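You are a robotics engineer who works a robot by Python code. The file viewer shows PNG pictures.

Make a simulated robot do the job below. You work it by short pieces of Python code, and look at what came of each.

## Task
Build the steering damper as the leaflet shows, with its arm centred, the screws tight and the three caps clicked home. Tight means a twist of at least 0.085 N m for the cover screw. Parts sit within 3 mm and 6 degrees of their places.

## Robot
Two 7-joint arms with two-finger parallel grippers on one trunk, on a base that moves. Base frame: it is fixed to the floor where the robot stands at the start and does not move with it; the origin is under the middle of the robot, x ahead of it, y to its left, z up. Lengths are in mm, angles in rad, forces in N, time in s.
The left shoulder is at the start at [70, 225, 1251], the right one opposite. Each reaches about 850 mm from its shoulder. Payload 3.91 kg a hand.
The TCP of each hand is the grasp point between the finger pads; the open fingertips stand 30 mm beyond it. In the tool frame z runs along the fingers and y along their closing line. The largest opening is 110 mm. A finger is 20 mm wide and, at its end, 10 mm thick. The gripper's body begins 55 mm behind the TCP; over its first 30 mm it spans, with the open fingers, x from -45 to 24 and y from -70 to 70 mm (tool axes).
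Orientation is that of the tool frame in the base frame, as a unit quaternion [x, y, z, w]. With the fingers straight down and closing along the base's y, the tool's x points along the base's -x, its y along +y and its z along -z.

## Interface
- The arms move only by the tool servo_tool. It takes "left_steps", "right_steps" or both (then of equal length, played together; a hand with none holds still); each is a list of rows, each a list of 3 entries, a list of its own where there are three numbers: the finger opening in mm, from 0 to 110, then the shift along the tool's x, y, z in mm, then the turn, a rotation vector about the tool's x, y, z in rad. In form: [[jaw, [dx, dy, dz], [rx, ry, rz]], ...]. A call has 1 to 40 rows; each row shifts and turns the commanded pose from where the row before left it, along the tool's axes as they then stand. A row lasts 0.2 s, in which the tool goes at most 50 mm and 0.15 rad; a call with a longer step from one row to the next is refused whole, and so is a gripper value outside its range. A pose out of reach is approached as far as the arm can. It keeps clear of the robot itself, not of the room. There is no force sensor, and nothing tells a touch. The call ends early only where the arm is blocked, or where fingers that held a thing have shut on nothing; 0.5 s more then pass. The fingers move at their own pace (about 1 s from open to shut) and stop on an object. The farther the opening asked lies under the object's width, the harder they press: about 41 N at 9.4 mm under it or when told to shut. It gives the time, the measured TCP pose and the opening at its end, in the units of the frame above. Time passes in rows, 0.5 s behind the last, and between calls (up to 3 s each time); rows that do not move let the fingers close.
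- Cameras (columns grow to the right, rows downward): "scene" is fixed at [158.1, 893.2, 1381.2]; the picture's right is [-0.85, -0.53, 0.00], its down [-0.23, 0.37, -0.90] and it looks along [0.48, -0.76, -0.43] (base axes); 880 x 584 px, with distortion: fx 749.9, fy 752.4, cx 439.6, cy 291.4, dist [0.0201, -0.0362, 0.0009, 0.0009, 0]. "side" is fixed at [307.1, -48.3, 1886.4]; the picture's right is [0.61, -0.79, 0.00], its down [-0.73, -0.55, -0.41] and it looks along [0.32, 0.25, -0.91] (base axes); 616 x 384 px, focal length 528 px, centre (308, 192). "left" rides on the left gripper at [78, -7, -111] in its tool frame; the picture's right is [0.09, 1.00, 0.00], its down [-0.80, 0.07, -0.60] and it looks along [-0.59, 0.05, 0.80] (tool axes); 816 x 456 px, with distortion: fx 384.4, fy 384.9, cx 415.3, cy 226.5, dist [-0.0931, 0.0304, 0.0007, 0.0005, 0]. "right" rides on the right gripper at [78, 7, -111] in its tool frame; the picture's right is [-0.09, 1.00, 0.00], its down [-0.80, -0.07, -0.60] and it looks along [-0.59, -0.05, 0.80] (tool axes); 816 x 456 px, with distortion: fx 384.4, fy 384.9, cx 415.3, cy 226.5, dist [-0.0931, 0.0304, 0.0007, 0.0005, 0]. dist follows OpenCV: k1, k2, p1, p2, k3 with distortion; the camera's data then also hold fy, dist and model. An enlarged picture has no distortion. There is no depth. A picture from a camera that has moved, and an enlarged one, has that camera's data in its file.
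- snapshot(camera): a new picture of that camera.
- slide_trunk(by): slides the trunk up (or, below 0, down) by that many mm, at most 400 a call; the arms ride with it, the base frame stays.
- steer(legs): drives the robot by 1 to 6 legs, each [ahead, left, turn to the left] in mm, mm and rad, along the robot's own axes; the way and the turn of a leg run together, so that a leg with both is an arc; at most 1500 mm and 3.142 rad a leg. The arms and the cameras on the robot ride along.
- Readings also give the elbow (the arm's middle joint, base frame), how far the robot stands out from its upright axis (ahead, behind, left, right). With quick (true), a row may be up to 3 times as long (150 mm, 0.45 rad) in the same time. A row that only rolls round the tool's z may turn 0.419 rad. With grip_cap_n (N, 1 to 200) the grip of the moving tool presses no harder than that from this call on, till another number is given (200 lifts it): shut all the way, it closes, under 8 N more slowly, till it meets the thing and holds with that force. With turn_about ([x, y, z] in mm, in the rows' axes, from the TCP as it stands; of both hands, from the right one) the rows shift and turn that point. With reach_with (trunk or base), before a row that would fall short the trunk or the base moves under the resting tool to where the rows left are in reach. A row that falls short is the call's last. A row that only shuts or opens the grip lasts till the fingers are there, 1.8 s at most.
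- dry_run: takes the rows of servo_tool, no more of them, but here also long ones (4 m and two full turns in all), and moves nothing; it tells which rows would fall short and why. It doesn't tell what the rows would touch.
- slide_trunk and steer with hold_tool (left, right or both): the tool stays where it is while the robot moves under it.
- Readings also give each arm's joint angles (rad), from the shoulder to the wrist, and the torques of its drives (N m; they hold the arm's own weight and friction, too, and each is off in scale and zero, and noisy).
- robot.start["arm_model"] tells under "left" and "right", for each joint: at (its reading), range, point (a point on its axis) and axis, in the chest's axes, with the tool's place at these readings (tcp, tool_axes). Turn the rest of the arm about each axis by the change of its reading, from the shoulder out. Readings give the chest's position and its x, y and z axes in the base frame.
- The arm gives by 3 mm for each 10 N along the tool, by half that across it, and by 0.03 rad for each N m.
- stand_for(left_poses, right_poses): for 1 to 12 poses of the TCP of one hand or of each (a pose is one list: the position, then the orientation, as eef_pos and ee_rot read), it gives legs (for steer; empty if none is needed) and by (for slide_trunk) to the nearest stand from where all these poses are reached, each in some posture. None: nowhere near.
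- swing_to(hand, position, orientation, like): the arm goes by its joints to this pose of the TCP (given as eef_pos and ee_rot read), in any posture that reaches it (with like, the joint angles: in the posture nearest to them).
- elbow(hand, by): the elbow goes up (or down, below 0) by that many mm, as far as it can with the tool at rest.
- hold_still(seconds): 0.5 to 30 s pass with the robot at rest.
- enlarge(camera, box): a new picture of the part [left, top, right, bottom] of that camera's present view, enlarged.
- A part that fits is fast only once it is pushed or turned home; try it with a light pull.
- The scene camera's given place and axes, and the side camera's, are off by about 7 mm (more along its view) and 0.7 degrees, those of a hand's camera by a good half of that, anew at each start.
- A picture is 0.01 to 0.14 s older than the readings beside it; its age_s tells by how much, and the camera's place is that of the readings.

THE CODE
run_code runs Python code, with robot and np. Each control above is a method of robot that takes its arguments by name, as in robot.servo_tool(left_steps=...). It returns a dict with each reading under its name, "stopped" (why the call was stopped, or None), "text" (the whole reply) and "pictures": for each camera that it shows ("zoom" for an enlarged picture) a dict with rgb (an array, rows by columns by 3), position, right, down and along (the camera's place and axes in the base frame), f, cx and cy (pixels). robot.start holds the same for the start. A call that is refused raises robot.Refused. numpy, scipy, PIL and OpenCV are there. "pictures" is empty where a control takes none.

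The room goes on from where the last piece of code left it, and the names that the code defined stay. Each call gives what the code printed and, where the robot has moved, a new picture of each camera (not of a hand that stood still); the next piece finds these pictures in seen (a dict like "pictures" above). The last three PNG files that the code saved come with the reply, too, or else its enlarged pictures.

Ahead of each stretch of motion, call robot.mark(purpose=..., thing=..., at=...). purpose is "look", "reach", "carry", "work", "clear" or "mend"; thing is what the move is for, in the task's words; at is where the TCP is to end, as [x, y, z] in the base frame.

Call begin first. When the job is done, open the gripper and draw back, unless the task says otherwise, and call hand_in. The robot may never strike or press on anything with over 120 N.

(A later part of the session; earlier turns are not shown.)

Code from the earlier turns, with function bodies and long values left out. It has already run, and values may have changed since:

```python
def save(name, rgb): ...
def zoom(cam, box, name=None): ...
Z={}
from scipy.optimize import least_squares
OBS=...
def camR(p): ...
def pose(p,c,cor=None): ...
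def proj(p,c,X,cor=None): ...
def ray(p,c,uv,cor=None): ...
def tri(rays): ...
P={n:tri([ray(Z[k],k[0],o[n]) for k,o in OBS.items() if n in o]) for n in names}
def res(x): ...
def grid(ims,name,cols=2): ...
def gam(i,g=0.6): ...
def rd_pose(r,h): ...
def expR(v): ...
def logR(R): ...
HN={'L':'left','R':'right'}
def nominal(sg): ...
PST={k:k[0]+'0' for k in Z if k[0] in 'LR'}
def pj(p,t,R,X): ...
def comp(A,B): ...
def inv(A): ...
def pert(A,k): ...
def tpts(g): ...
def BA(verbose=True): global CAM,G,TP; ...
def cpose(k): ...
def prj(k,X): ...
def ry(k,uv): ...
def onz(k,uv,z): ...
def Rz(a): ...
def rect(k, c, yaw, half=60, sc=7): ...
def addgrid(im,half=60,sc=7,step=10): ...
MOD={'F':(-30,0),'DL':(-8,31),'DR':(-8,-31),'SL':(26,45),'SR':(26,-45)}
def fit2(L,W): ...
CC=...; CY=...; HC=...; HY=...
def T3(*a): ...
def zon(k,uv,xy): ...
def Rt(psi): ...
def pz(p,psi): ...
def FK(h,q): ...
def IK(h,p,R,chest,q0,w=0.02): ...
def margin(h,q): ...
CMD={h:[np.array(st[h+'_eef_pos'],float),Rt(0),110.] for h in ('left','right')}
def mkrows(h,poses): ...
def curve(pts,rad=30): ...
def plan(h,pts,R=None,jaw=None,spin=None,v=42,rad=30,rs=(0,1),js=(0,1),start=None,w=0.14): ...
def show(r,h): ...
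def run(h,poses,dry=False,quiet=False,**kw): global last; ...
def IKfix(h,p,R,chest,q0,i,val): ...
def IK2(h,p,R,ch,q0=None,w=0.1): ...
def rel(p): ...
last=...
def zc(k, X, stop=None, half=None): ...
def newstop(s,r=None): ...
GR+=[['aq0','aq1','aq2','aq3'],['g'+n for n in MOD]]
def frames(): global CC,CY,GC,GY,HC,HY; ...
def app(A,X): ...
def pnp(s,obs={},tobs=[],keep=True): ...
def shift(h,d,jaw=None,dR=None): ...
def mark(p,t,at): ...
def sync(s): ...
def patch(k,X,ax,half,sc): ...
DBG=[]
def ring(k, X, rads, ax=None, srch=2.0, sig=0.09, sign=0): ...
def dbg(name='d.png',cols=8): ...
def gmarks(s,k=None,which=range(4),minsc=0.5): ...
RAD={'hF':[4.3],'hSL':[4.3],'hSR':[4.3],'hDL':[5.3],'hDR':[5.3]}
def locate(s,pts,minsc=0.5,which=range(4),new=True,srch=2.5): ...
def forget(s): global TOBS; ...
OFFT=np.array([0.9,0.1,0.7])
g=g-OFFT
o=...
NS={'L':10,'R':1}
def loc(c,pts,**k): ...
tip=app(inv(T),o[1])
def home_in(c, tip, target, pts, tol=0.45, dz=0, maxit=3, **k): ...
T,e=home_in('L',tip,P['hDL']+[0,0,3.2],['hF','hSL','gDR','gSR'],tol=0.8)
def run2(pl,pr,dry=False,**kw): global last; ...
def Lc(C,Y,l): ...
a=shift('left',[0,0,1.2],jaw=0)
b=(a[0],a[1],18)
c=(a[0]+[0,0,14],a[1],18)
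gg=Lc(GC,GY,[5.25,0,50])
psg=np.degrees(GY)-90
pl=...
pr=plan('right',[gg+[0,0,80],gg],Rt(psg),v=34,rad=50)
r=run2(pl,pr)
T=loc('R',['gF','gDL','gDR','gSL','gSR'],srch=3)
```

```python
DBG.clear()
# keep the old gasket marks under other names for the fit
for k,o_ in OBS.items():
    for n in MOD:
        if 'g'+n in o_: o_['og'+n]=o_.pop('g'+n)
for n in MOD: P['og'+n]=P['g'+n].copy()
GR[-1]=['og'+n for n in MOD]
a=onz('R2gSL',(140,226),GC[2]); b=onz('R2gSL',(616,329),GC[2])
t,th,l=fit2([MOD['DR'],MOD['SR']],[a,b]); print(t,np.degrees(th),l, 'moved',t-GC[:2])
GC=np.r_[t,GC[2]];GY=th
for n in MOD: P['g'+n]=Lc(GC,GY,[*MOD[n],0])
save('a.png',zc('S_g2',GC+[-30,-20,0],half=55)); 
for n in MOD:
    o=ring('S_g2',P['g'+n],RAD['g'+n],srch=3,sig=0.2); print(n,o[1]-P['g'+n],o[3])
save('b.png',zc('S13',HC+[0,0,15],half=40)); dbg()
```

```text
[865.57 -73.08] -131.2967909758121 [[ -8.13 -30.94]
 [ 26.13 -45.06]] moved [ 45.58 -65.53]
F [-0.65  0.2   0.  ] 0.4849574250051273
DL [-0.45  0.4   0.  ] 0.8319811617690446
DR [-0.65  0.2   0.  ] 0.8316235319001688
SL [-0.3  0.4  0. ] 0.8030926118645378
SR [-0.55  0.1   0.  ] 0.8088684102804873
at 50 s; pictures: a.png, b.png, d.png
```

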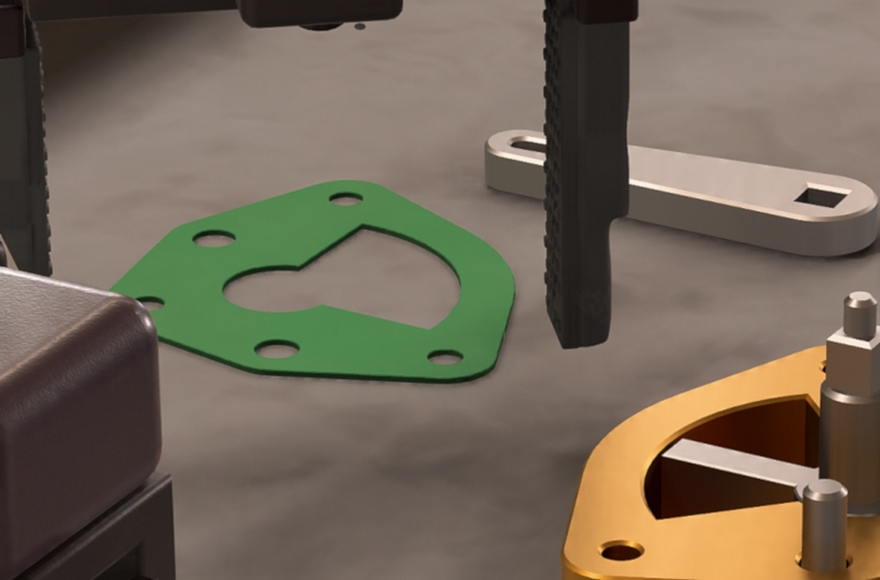

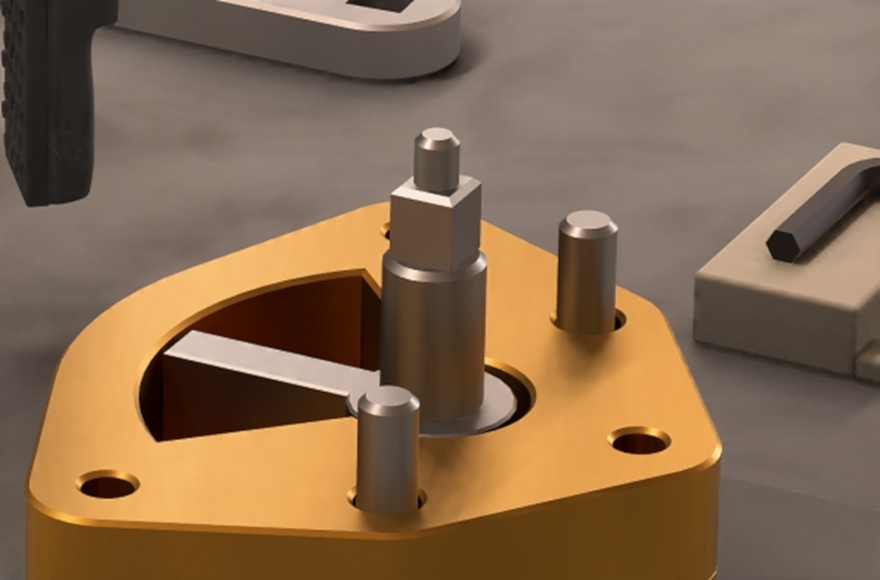

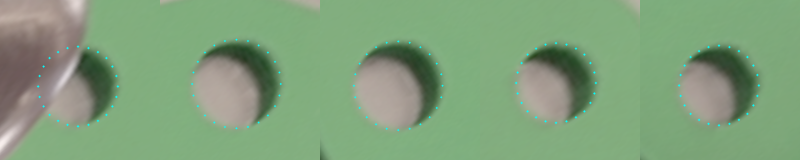

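```python
W={n:ring('S_g2',P['g'+n],RAD['g'+n],srch=3,sig=0.2)[1] for n in ('DL','DR','SL','SR')}
t,GY,l=fit2([MOD[n] for n in W],list(W.values())); GC=np.r_[t,GC[2]]; print(GC,np.degrees(GY))
for n in MOD: P['g'+n]=Lc(GC,GY,[*MOD[n],0])
OBS['S_g2']={'g'+n:prj('S_g2',W[n]) for n in W}; GR.append(['g'+n for n in MOD])
zc('T13',HC+[0,0,15],half=45)
for n,uv in (('DR',(588,219)),('DL',(388,395))):
    o=ring('T13',P['h'+n]+[0,0,14.5],[3.0],sig=0.2); X,e=T3('T13',o[0],'S13',uv); P['d'+n]=X; RAD['d'+n]=[3.0]; print(n,X-P['h'+n],e,o[3])
o=ring('T13',HC+[0.5,0,38],[1.8],sig=0.2); X,e=T3('T13',o[0],'S13',(436,134)); P['vt']=X;RAD['vt']=[1.8]; print('vt',X-HC,e,o[3])
sync('R2'); gg=Lc(GC,GY,[5.25,0,39]); psg=np.degrees(GY)-90
pr=plan('right',[gg+[0,0,14],gg],Rt(psg),v=30,rad=12)
d=run('right',pr+[(gg-[0,0,12],Rt(psg),104)],dry=True)
if 'every row' in d['text']:
    mark('reach','gasket',gg-[0,0,10])
    r=run('right',pr)
    T=loc('R',['gF','gDL','gDR','gSL','gSR'],srch=3)
    Z['Rg']=zoom('right',[280,70,580,280]);PST['Rg']=cur
    save('a.png',addgrid(rect('Rg',GC,GY,sc=6),sc=6))
DBG[:]=DBG[-8:];dbg()
```

```text
[865.06 -72.77 851.08] -131.0505204337245
DR [ 0.18  0.47 15.06] [0.03 0.03] 0.7875543475573357
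DL [-0.32  0.69 15.1 ] [0.03 0.03] 0.7946684188690534
vt [ 0.52  0.62 38.15] [0.03 0.03] 0.4670457178049099
6 rows: every row is in reach
right t 51.7 stopped None pos [864.1 -77.1 889.3] -cmd [ 2.49 -0.37 -0.78] rot-cmd [ 0.08  0.21 -0.06] jaw 104.0 
  q [1.501, 0.159, -2.231, 0.737, -1.028, 0.426, -0.049] tau [19.91, 0.28, 3.4, -3.16, -0.15, -0.16, -0.05]
 gF:4.00/0.94 gDL:5.00/0.98 gDR:5.00/0.88 gSL:4.00/0.98 gSR:4.00/0.86
 resid [-0.2  0.2 -0.5  0.   0.1 -0.3  0.2  0.3  0.4 -0.2]
R3 [863.04 -75.36 889.8 ] sd [0.1  0.1  0.22] | -read [-1.06  1.74  0.5 ] [-0.01 -0.03  0.07] | -cmd [ 1.43  1.38 -0.28] [0.07 0.19 0.01] | tilt [0.07 0.19]
at 52 s; pictures: scene, right, side, a.png, d.png
```

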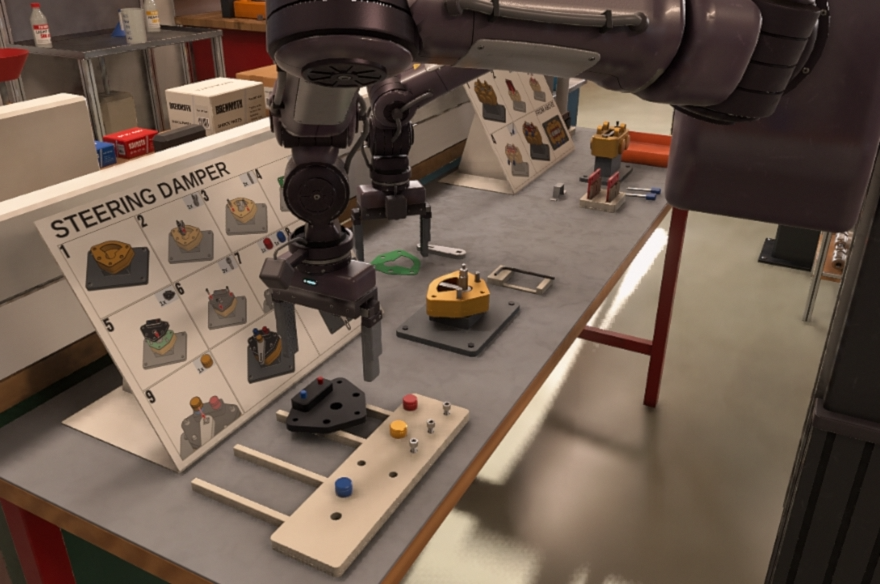

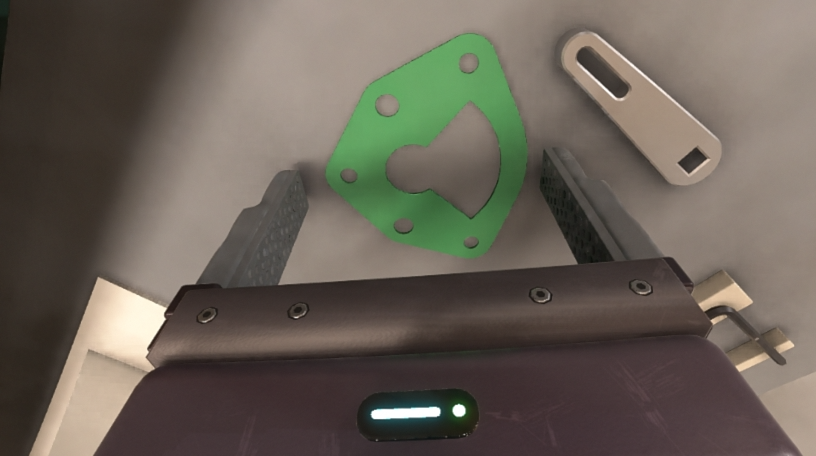

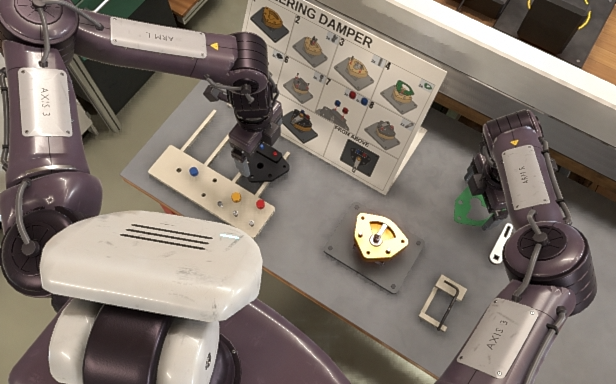

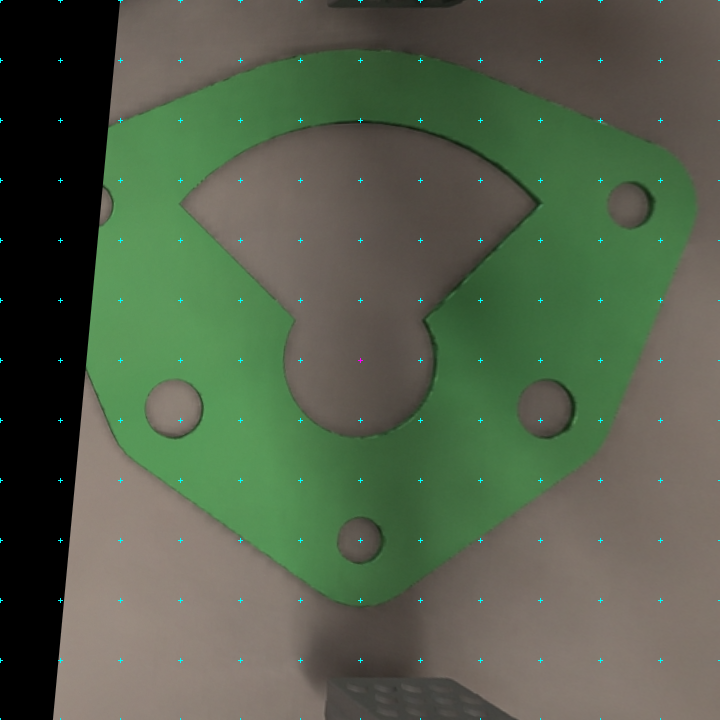

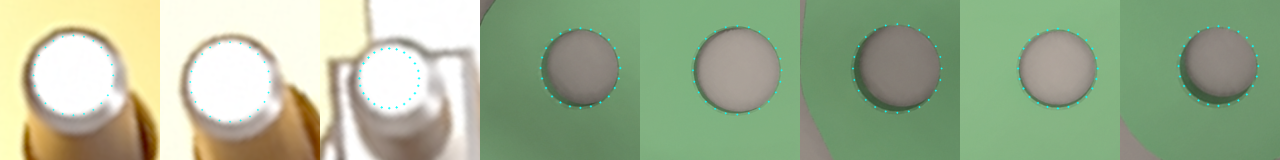

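```python
sync(cur); g=Lc(GC,GY,[5.5,0,0]); g[2]=878.7; R=Rt(psg)
r=run('right',[(g+[0,0,5],R,100),(g+[0,0,1.5],R,100),(g,R,100),(g,R,100),(g,R,0)],grip_cap_n=7)
def seepart(s,Tp,pre,names,srch=2.0,minsc=0.5,prior=(1.5,1.5,0.5,0.02,0.02,0.03),mod=None,extra=[]):
    # pose of a held flat part from its holes in the hand camera (plus other views)
    obs=[]
    for n in names:
        l=np.array(mod[n] if mod else [*MOD[n],0.]); X=app(Tp,l); k=s+'p'+n; zc(k,X,s); o=ring(k,X,RAD[pre+n],srch=srch)
        print(f' {n}:{o[3]:.2f}',end='')
        if o[3]>minsc: obs.append((k,l,o[0]))
    obs+=extra
    f=lambda x: np.r_[np.concatenate([prj(k,app(pert(Tp,x),l))-uv for k,l,uv in obs]),x/np.array(prior)]
    o=least_squares(f,np.zeros(6),x_scale=[1,1,1,.01,.01,.01]); print('  part resid',o.fun[:-6].round(1),'shift',o.x[:3],np.degrees(o.x[3:]))
    return pert(Tp,o.x)
NS['R']+=1;cur=f"R{NS['R']}";newstop(cur)
Tg=seepart(cur,(GC,Rz(GY)),'g',list(MOD),srch=3,prior=(3,3,2,.02,.02,.03)); GT=comp(inv(TP[cur]),Tg); print(GT[0],GT[1])
grid([gam(zc('Rx1',app(Tg,[-41,0,0]),cur)),gam(zc('Rx2',app(Tg,[52,0,0]),cur))],'a.png');DBG.clear()
```

```text
right t 53.8 stopped None pos [862.8 -78.1 879.8] -cmd [ 1.36 -1.18  1.1 ] rot-cmd [-0.34 -0.24 -0.17] jaw 92.2 
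  q [1.482, 0.162, -2.231, 0.735, -1.011, 0.405, -0.045] tau [17.41, -0.43, 2.57, -2.62, -0.13, -0.15, -0.03]
 F:0.92 DL:0.98 DR:0.87 SL:0.99 SR:0.83  part resid [-0.4  1.3  0.5 -0.5 -0.  -1.8 -0.2  0.1  0.2  0.8] shift [-0.01  1.59 -0.61] [-0.43  0.25 -0.2 ]
[-0.42 -5.55 29.32] [[-0.    1.    0.01]
 [ 1.    0.    0.01]
 [ 0.01  0.01 -1.  ]]
at 54 s; pictures: scene, right, side, a.png
```

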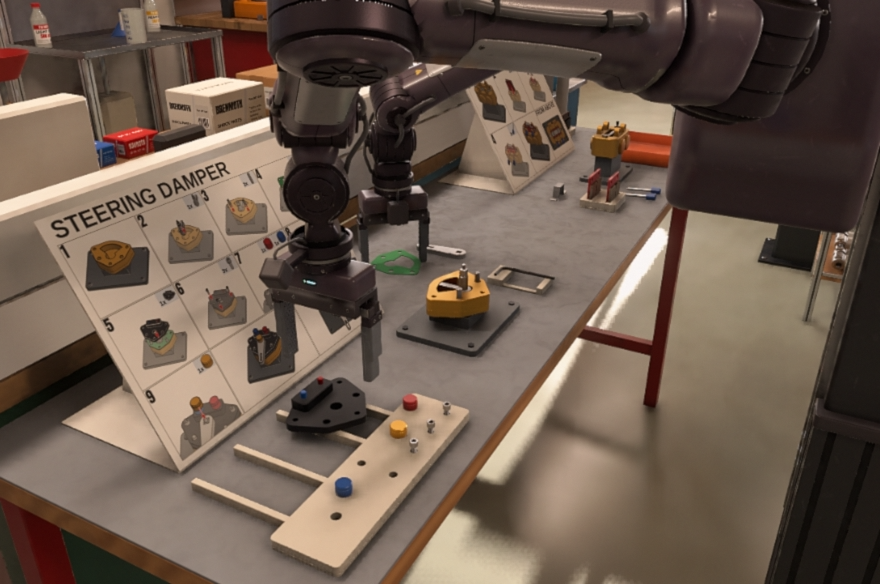

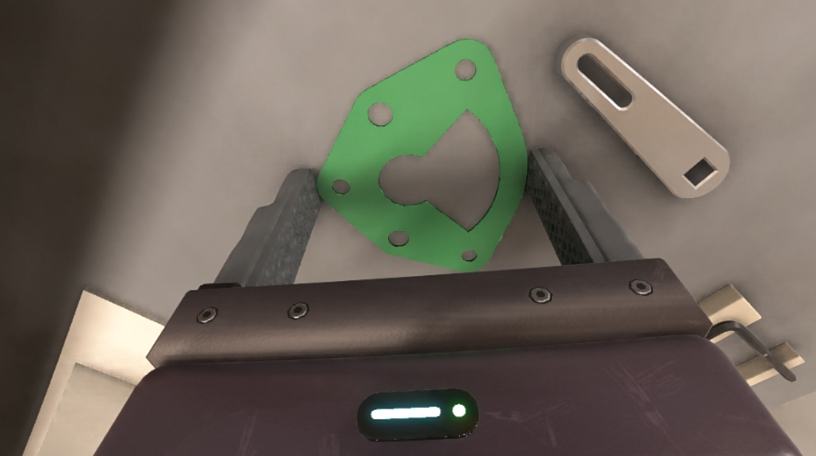

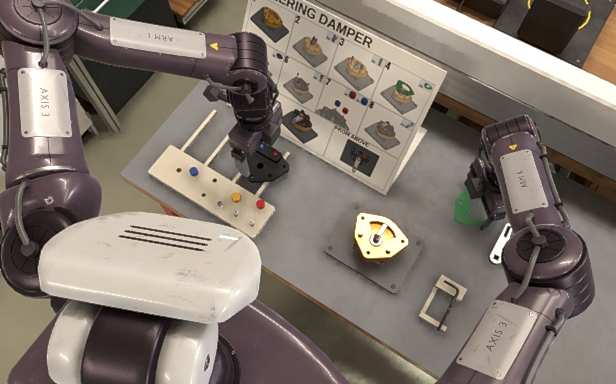

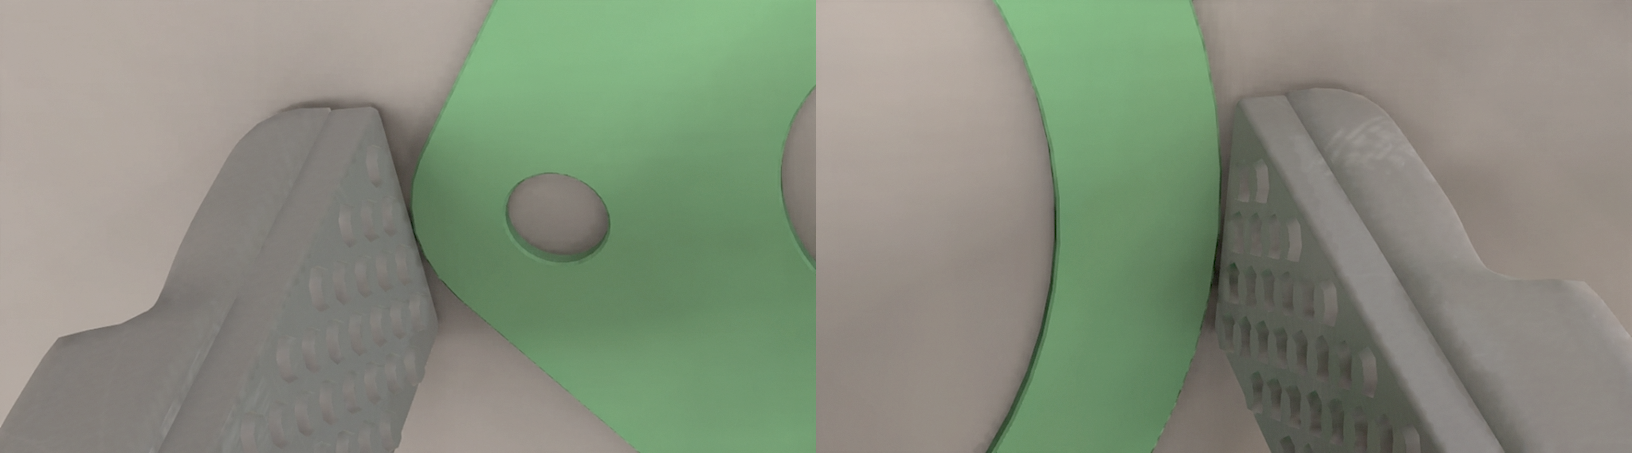

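```python
mark('carry','gasket',Lc(HC,HY,[5.5,0,31]))
p,R,j=CMD['right']
r=run('right',[(p+[0,0,d],R,0) for d in (3,9,18,28)])
def nxt(c):
    global cur
    NS[c]+=1;cur=f"{c}{NS[c]}";newstop(cur); return TP[cur]
T=nxt('R'); Tg=seepart(cur,comp(T,GT),'g',list(MOD),prior=(2,2,1,.05,.02,.03)); GT=comp(inv(T),Tg); print(GT[0]); dbg()
```

```text
right t 55.2 stopped None pos [860.3 -78.5 905.7] -cmd [-1.14 -1.58 -1.  ] rot-cmd [-0.34 -0.24 -0.17] jaw 92.2 
  q [1.545, 0.204, -2.201, 0.826, -1.052, 0.384, -0.033] tau [18.88, -0.57, 3.58, -3.33, -0.1, 0.03, -0.14]
 F:0.86 DL:0.98 DR:0.93 SL:0.99 SR:0.87  part resid [-1.   0.7  0.9 -0.4  0.2 -1.  -0.5  0.3  0.3  0.4] shift [-0.04  0.14  0.38] [ 0.06 -0.48 -0.02]
[-0.28 -5.59 28.95]
at 55 s; pictures: scene, right, side, d.png
```

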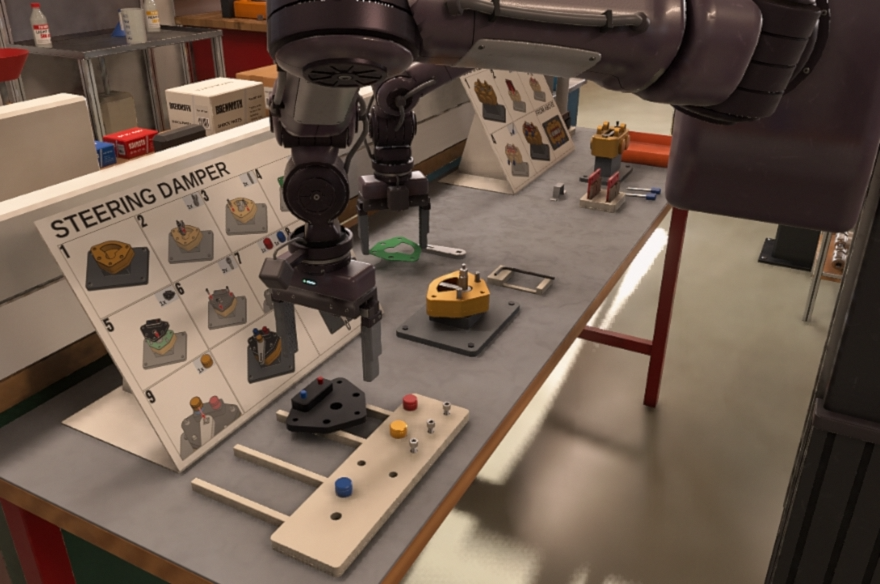

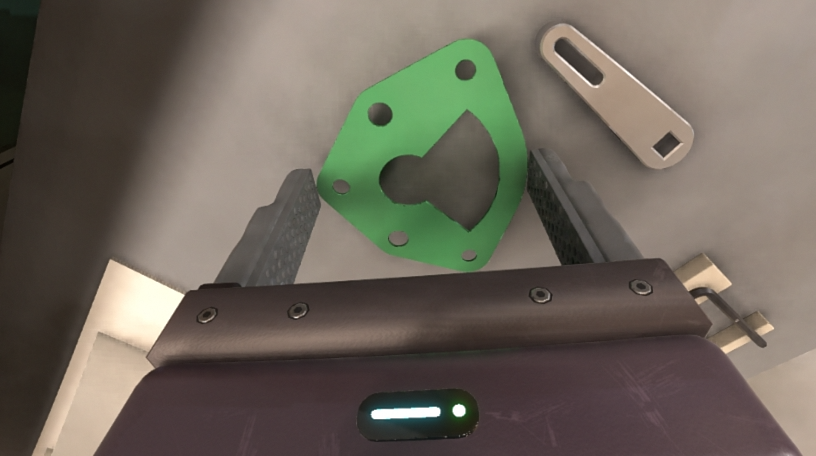

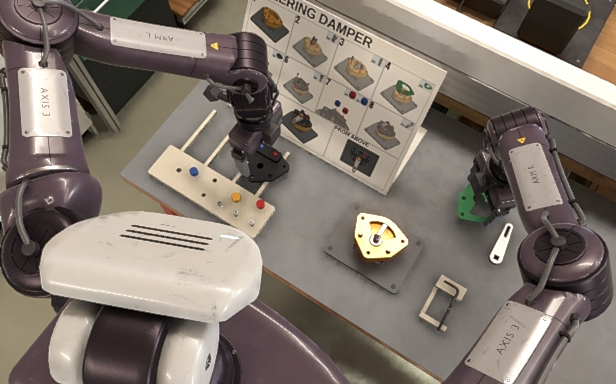

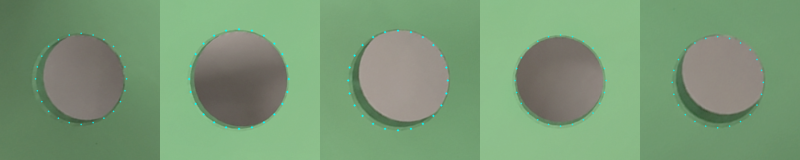

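```python
sync(cur)
Tw=comp((HC+[0,0,21.5],Rz(HY)),inv(GT)); R=Rt(np.degrees(HY)-90); print(np.degrees(logR(Tw[1]@R.T)))
tg=HC+[0,0,21.5]-R@GT[0]; p=CMD['right'][0]
pr=plan('right',[[800,-60,995],tg+[0,0,42],tg+[0,0,22]],R,spin=135.7,rs=(0,.88),rad=18,v=30,w=0.12)+[(tg+[0,0,d],R,0) for d in (13,6,2,0)]
d=run('right',pr,dry=True)
if 'every row' in d['text']:
    r=run('right',pr)
    for n in ('bFL','bBL','bFR','bBR'): RAD[n]=[4.6]
    RAD['vt']=[1.8,1.9,2.0,2.1]
    T=loc('R',['bFL','bBL','vt'],minsc=.35)
    Tg=seepart(cur,comp(T,GT),'g',['F','DL','SL','SR'],prior=(1,1,.3,.03,.005,.03))
    print(Tg[0]-HC,np.degrees(logR(Tg[1]@Rz(-HY))))
    save('a.png',zc('Sg3',HC+[0,0,15],half=42)); dbg()
```

```text
[0.76 0.2  0.05]
26 rows: every row is in reach
right t 60.7 stopped None pos [651.4  42.8 958.2] -cmd [-2.2  -1.29  0.07] rot-cmd [0.32 0.01 0.15] jaw 92.2 
  q [1.868, 0.213, -2.215, 1.801, -0.941, 0.154, -1.597] tau [14.25, 0.28, 6.05, -2.24, -0.02, -0.1, -0.06]
 bFL:4.60/0.54 bBL:4.60/0.22 vt:2.00/0.35
 resid [ 0.2 -0.3 -0.3  0.2 -0.2  0.  -0.  -0.  -0.2 -0. ]
R6 [651.18  44.58 958.28] sd [0.23 0.16 0.23] | -read [-0.22  1.78  0.08] [ 0.09 -0.09 -0.06] | -cmd [-2.42  0.49  0.15] [ 0.41 -0.08  0.09] | tilt [ 0.41 -0.08]
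 F:0.79 DL:0.95 SL:0.96 SR:0.94  part resid [-0.2 -0.5  0.2  0.  -0.3  0.3  0.4  0. ] shift [ 0.13 -0.06  0.12] [0.45 0.18 0.06]
[-2.25  0.64 21.76] [ 0.09 -0.07  0.1 ]
at 61 s; pictures: scene, right, side, a.png, d.png
```

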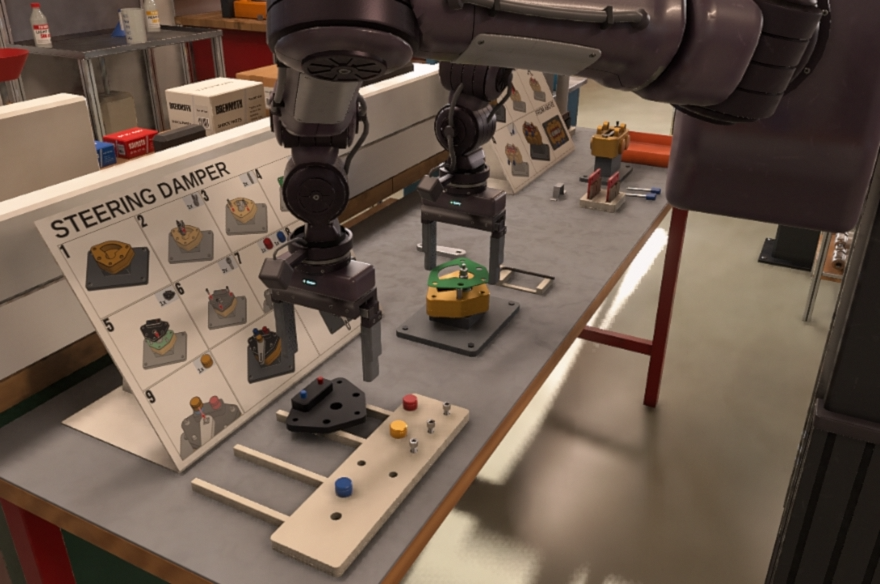

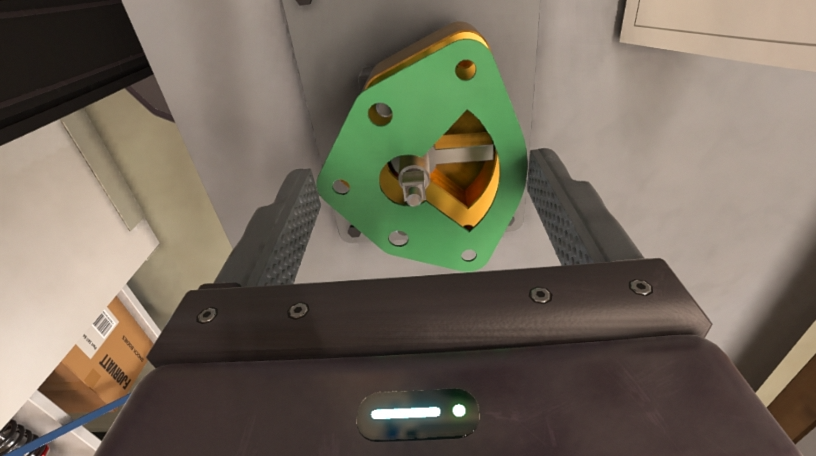

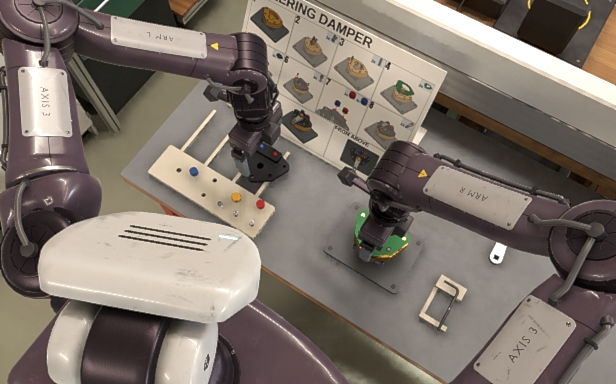

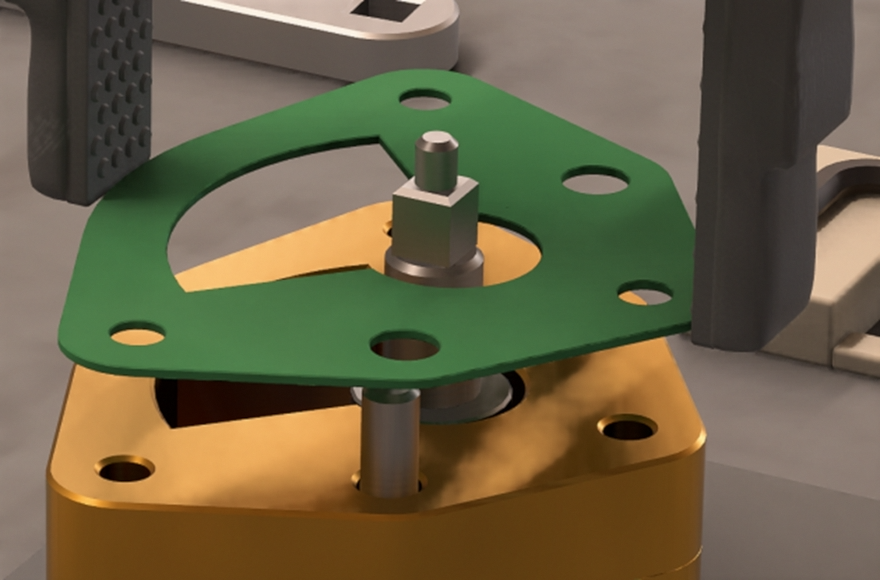

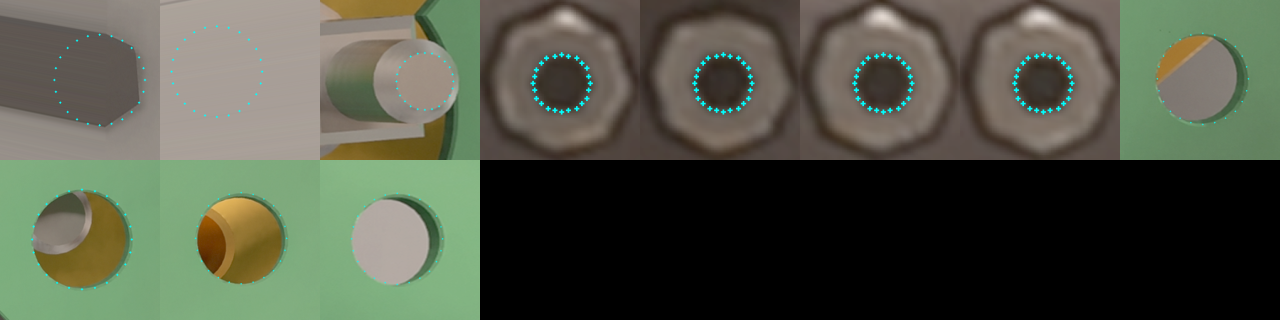

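```python
def scene_holes(k,Tp,pre,names,minsc=0.55):
    ex=[]
    for n in names:
        l=np.array([*MOD[n],0.]); o=ring(k,app(Tp,l),RAD[pre+n],srch=2,sig=0.15); DBG.pop()
        if o[3]>minsc: ex.append((k,l,o[0]))
    return ex
DM=(P['dDL']+P['dDR'])/2; DY=np.arctan2(*(P['dDL']-P['dDR'])[1::-1])-np.pi/2; print(np.degrees(DY))
def gasket_now():
    global GT
    T=loc('R',['dDL','vt'],minsc=.3,srch=2.2); zc('Sg'+cur,HC+[0,0,15],half=42)
    Tg=seepart(cur,comp(T,GT),'g',['F','DL','SL','SR'],prior=(1,1,.5,.03,.005,.03),extra=scene_holes('Sg'+cur,comp(T,GT),'g',list(MOD)))
    GT=comp(inv(T),Tg)
    for n in ('DL','DR'): print(n,app(Tg,[*MOD[n],0])-P['d'+n])
    return Tg,DM-app(Tg,[-8,0,0])
forget('R6');Tg,e=gasket_now(); sync(cur)
r=run('right',[shift('right',[e[0],e[1],e[2]+3.2])],quiet=True)
DBG.clear();Tg,e=gasket_now(); print(e); dbg()
```

```text
5.087366593685638
 dDL:3.00/0.51 vt:2.00/0.33
 resid [ 2.8 -2.6 -1.7  2.  -1.2  1.2 -1.   0.5 -0.5 -0.7 -0.5 -1.2]
R7 [651.55  44.65 958.22] sd [0.14 0.07 0.19] | -read [0.15 1.85 0.02] [ 0.2  -0.32 -0.19] | -cmd [-2.05  0.56  0.09] [ 0.52 -0.31 -0.05] | tilt [ 0.52 -0.31]
 F:0.78 DL:0.95 SL:0.96 SR:0.94  part resid [-0.7  0.7 -0.4  1.1 -2.6  1.  -1.1  0.8 -2.3  1.1 -3.3  0.6 -1.7  0.7 -3.5 -0.2 -0.9 -0. ] shift [ 0.03 -0.21 -0.13] [0.17 0.32 0.05]
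DL [-1.47 -0.01  6.24]
DR [-2.02  0.03  6.39]
 dDL:3.00/0.82 vt:2.00/0.43
 resid [-0.6  1.4  0.3 -1.5  0.3  0.1  0.2  0.1  0.   0.4  0.1  0.4]
R8 [653.58  44.25 955.1 ] sd [0.13 0.07 0.19] | -read [-1.42  0.75 -0.7 ] [-0.02  0.1   0.07] | -cmd [ 0.28 -0.4  -0.  ] [-0.05  0.26  0.27] | tilt [ 0.47 -0.04]
 F:0.77 DL:0.97 SL:0.94 SR:0.93  part resid [ 0.5  1.6  0.2 -1.3 -0.1 -0.2 -0.5  0.3  0.5  0.3  0.2 -0.1  0.   0.4 -0.3 -0.4 -0.1  0.4] shift [0.08 0.1  0.11] [ 0.21 -0.19 -0.03]
DL [ 0.38 -0.41  3.36]
DR [ 0.09 -0.34  3.32]
[-0.23  0.37 -3.34]
at 61 s; pictures: scene, right, side, d.png
```

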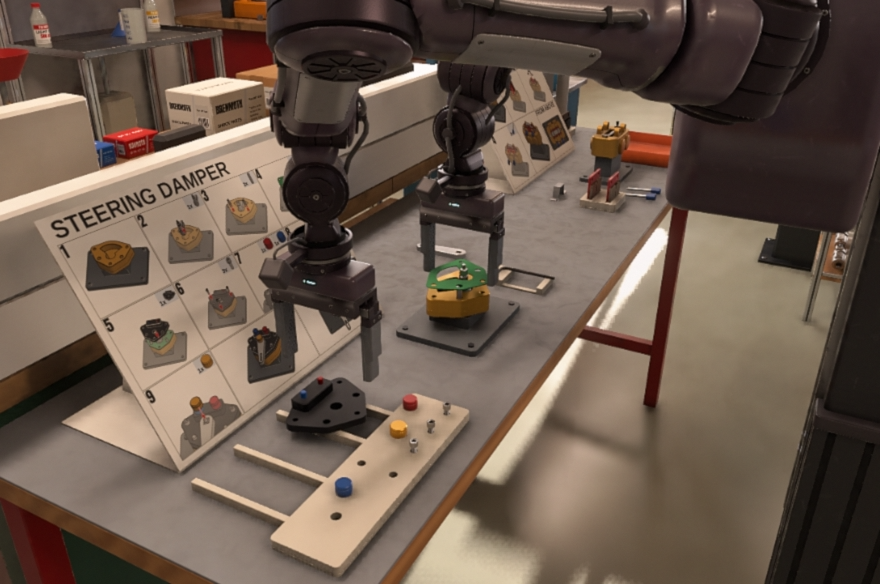

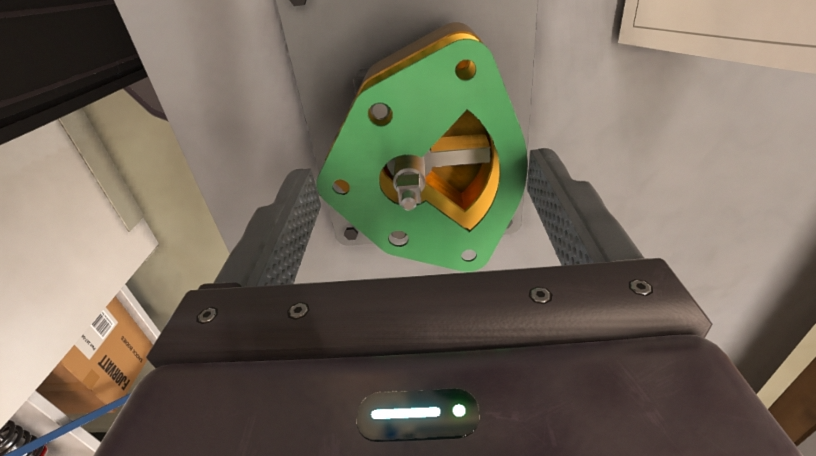

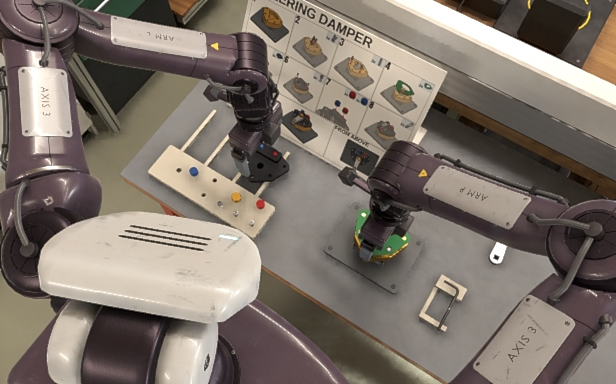

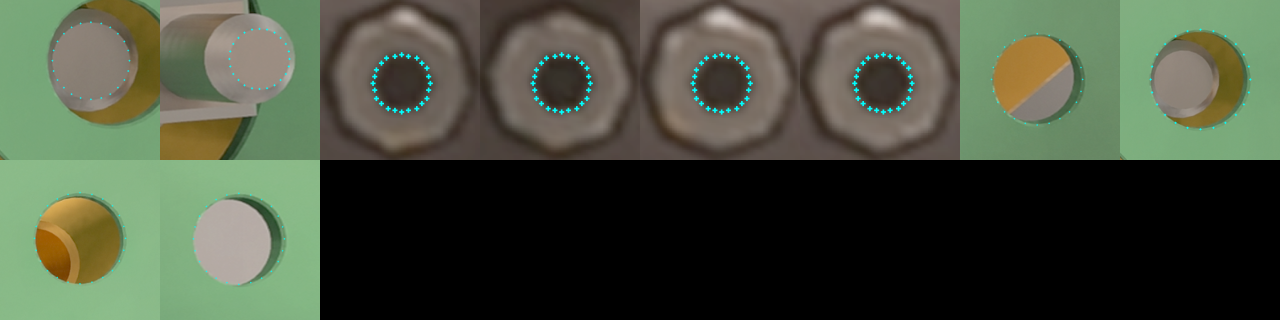

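```python
forget('R7'); sync(cur); p,R,j=CMD['right']
pr=[(p+[-0.23,0.3,-d],R,0) for d in (1.5,3.2,5,7.5)]+[(p+[-0.2,y,-d],R,0) for y,d in ((0.1,11),(0,14.5),(-0.1,16.7))]
r=run('right',pr)
DBG.clear();Tg,e=gasket_now(); print(Tg[0]-HC,np.degrees(logR(Tg[1]@Rz(-HY)))); save('a.png',Z['Sg'+cur]['rgb']); DBG.clear()
```

```text
right t 63.0 stopped None pos [653.7  42.8 938.4] -cmd [ 0.32 -1.35 -0.  ] rot-cmd [-0.14 -0.11 -0.07] jaw 92.2 
  q [1.822, 0.199, -2.238, 1.766, -0.916, 0.126, -1.614] tau [14.53, 0.94, 5.61, -0.83, -0.01, -0.09, -0.11]
 dDL:3.00/0.72 vt:2.00/0.55
 resid [ 0.1 -0.1  0.3 -0.4 -0.1  0.5 -0.3  0.4 -0.4  0.  -0.7 -0.1]
R9 [653.23  44.09 938.27] sd [0.12 0.06 0.18] | -read [-0.47  1.29 -0.13] [ 0.09 -0.03  0.01] | -cmd [-0.14 -0.06 -0.13] [-0.05 -0.14 -0.06] | tilt [ 0.42 -0.18]
 F:0.93 DL:0.69 SL:0.96 SR:0.98  part resid [-0.4 -0.4  0.6  1.6 -0.5 -1.  -0.3  0.1  0.1  0.2 -0.6  0.6 -0.8 -0.4] shift [-0.12 -0.1   0.05] [-0.13  0.04  0.02]
DL [  0.01  -0.69 -13.54]
DR [ -0.32  -0.63 -13.37]
[-0.26 -0.03  1.66] [-0.1  -0.2   0.15]
at 63 s; pictures: scene, right, side, a.png
```

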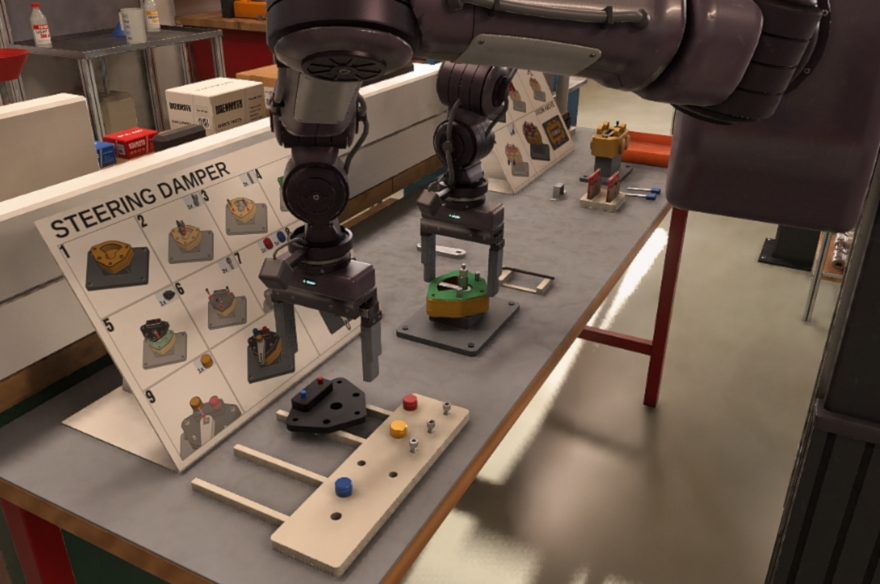

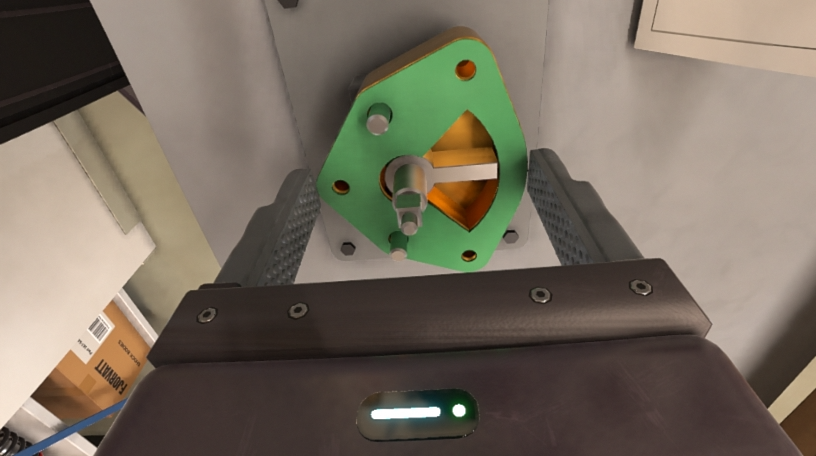

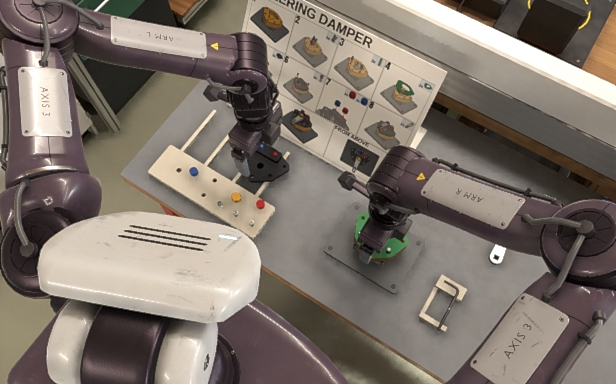

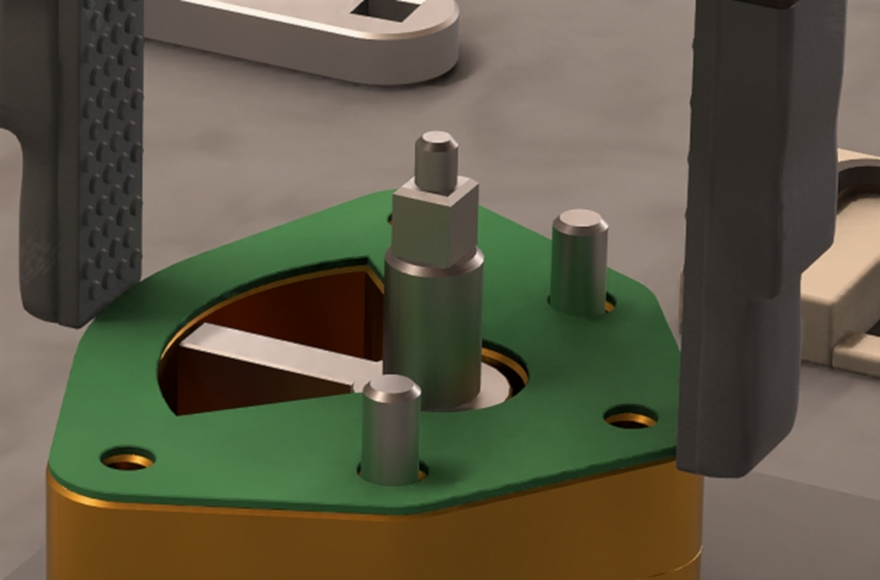

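```python
mark('clear','gasket',[700,-220,1010])
r=run('right',[shift('right',[0,0,0],jaw=104)],quiet=True,grip_cap_n=200)
RAD.update(cF=[3.8],cSR=[3.8],cDL=list(np.arange(4.8,5.4,.1)),cDR=list(np.arange(4.8,5.4,.1)),cC=list(np.arange(7.8,8.4,.1)))
T=loc('L',['cF','cSL','cSR','cDL','cDR','cC','gold','sc2'],srch=2.5); sync(cur)
g=Lc(CC,CY,[5.5,0,30-9]); Rc=Rt(np.degrees(CY)-90)
pl=plan('left',[g+[0,0,30],g],Rc,v=12,rs=(0,.5))
p=CMD['right'][0]; pr=plan('right',[p+[0,0,70],[700,-220,1010]],Rt(-175),rs=(.12,1),rad=22,jaw=40,js=(.6,1))
mark('reach','cover',g)
r=run2(pl,pr)
DBG.clear();T=loc('L',['cF','cSL','cDL','cDR','cC'],srch=2.5); print(app(inv(T),Lc(CC,CY,[5.5,0,0])));dbg()
```

```text
cF:3.80/0.84 cSL:3.80/0.99 cSR:3.80/0.96 cDL:4.90/0.96 cDR:5.00/0.91 cC:7.90/0.94 gold:8.90/0.91 sc2:3.30/0.82
 resid [-1.1 -0.5  0.   0.3  0.6  0.5 -0.4 -1.6 -0.3 -0.1 -0.1 -0.8  3.8  3.4 -2.5 -1.5 -0.1 -0.2 -0.  -0.  -0.2  0.2 -0.2  0.3]
L13 [656.13 337.75 954.79] sd [0.12 0.09 0.14] | -read [-0.47  0.45  0.19] [ 0.01 -0.03  0.12] | -cmd [ 1.97 -1.72 -1.71] [-0.24  0.21  0.32] | tilt [-0.24  0.21]
left t 67.8 stopped None pos [653.6 341.1 891.7] -cmd [-0.81  1.61 -0.79] rot-cmd [-0.16 -0.17 -0.28] jaw 103.6 
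  q [1.599, 0.843, -2.131, 1.721, -1.03, -0.061, 0.852] tau [17.23, 0.56, 6.44, 1.22, -0.03, -0.02, 0.06]
right t 67.8 stopped None pos [ 700.7 -220.6 1011.9] -cmd [ 0.7 -0.6  1.9] rot-cmd [-0.12  0.11  0.16] jaw 40.0 
  q [1.99, 1.012, -2.22, 1.864, -1.232, 0.122, -0.778] tau [12.4, -3.93, 6.34, -1.11, -0.15, -0.13, -0.1]
 cF:3.80/0.92 cSL:3.80/0.99 cDL:4.80/0.91 cDR:5.00/0.95 cC:7.90/0.98
weak 3 0.28778256005673586 0.14705588710758755
 resid [-0.1 -0.5  0.9 -1.  -1.2  3.4 -0.6 -0.   0.6 -1.9  0.3 -0.3  0.2 -0.2  0.3  0.3]
L14 [653.5  341.33 891.76] sd [0.07 0.04 0.13] | -read [-0.1   0.23  0.06] [0.05 0.07 0.03] | -cmd [-0.91  1.84 -0.73] [-0.11 -0.09 -0.25] | tilt [-0.11 -0.09]
[-1.87  0.73 20.27]
at 68 s; pictures: scene, right, left, side, d.png
```

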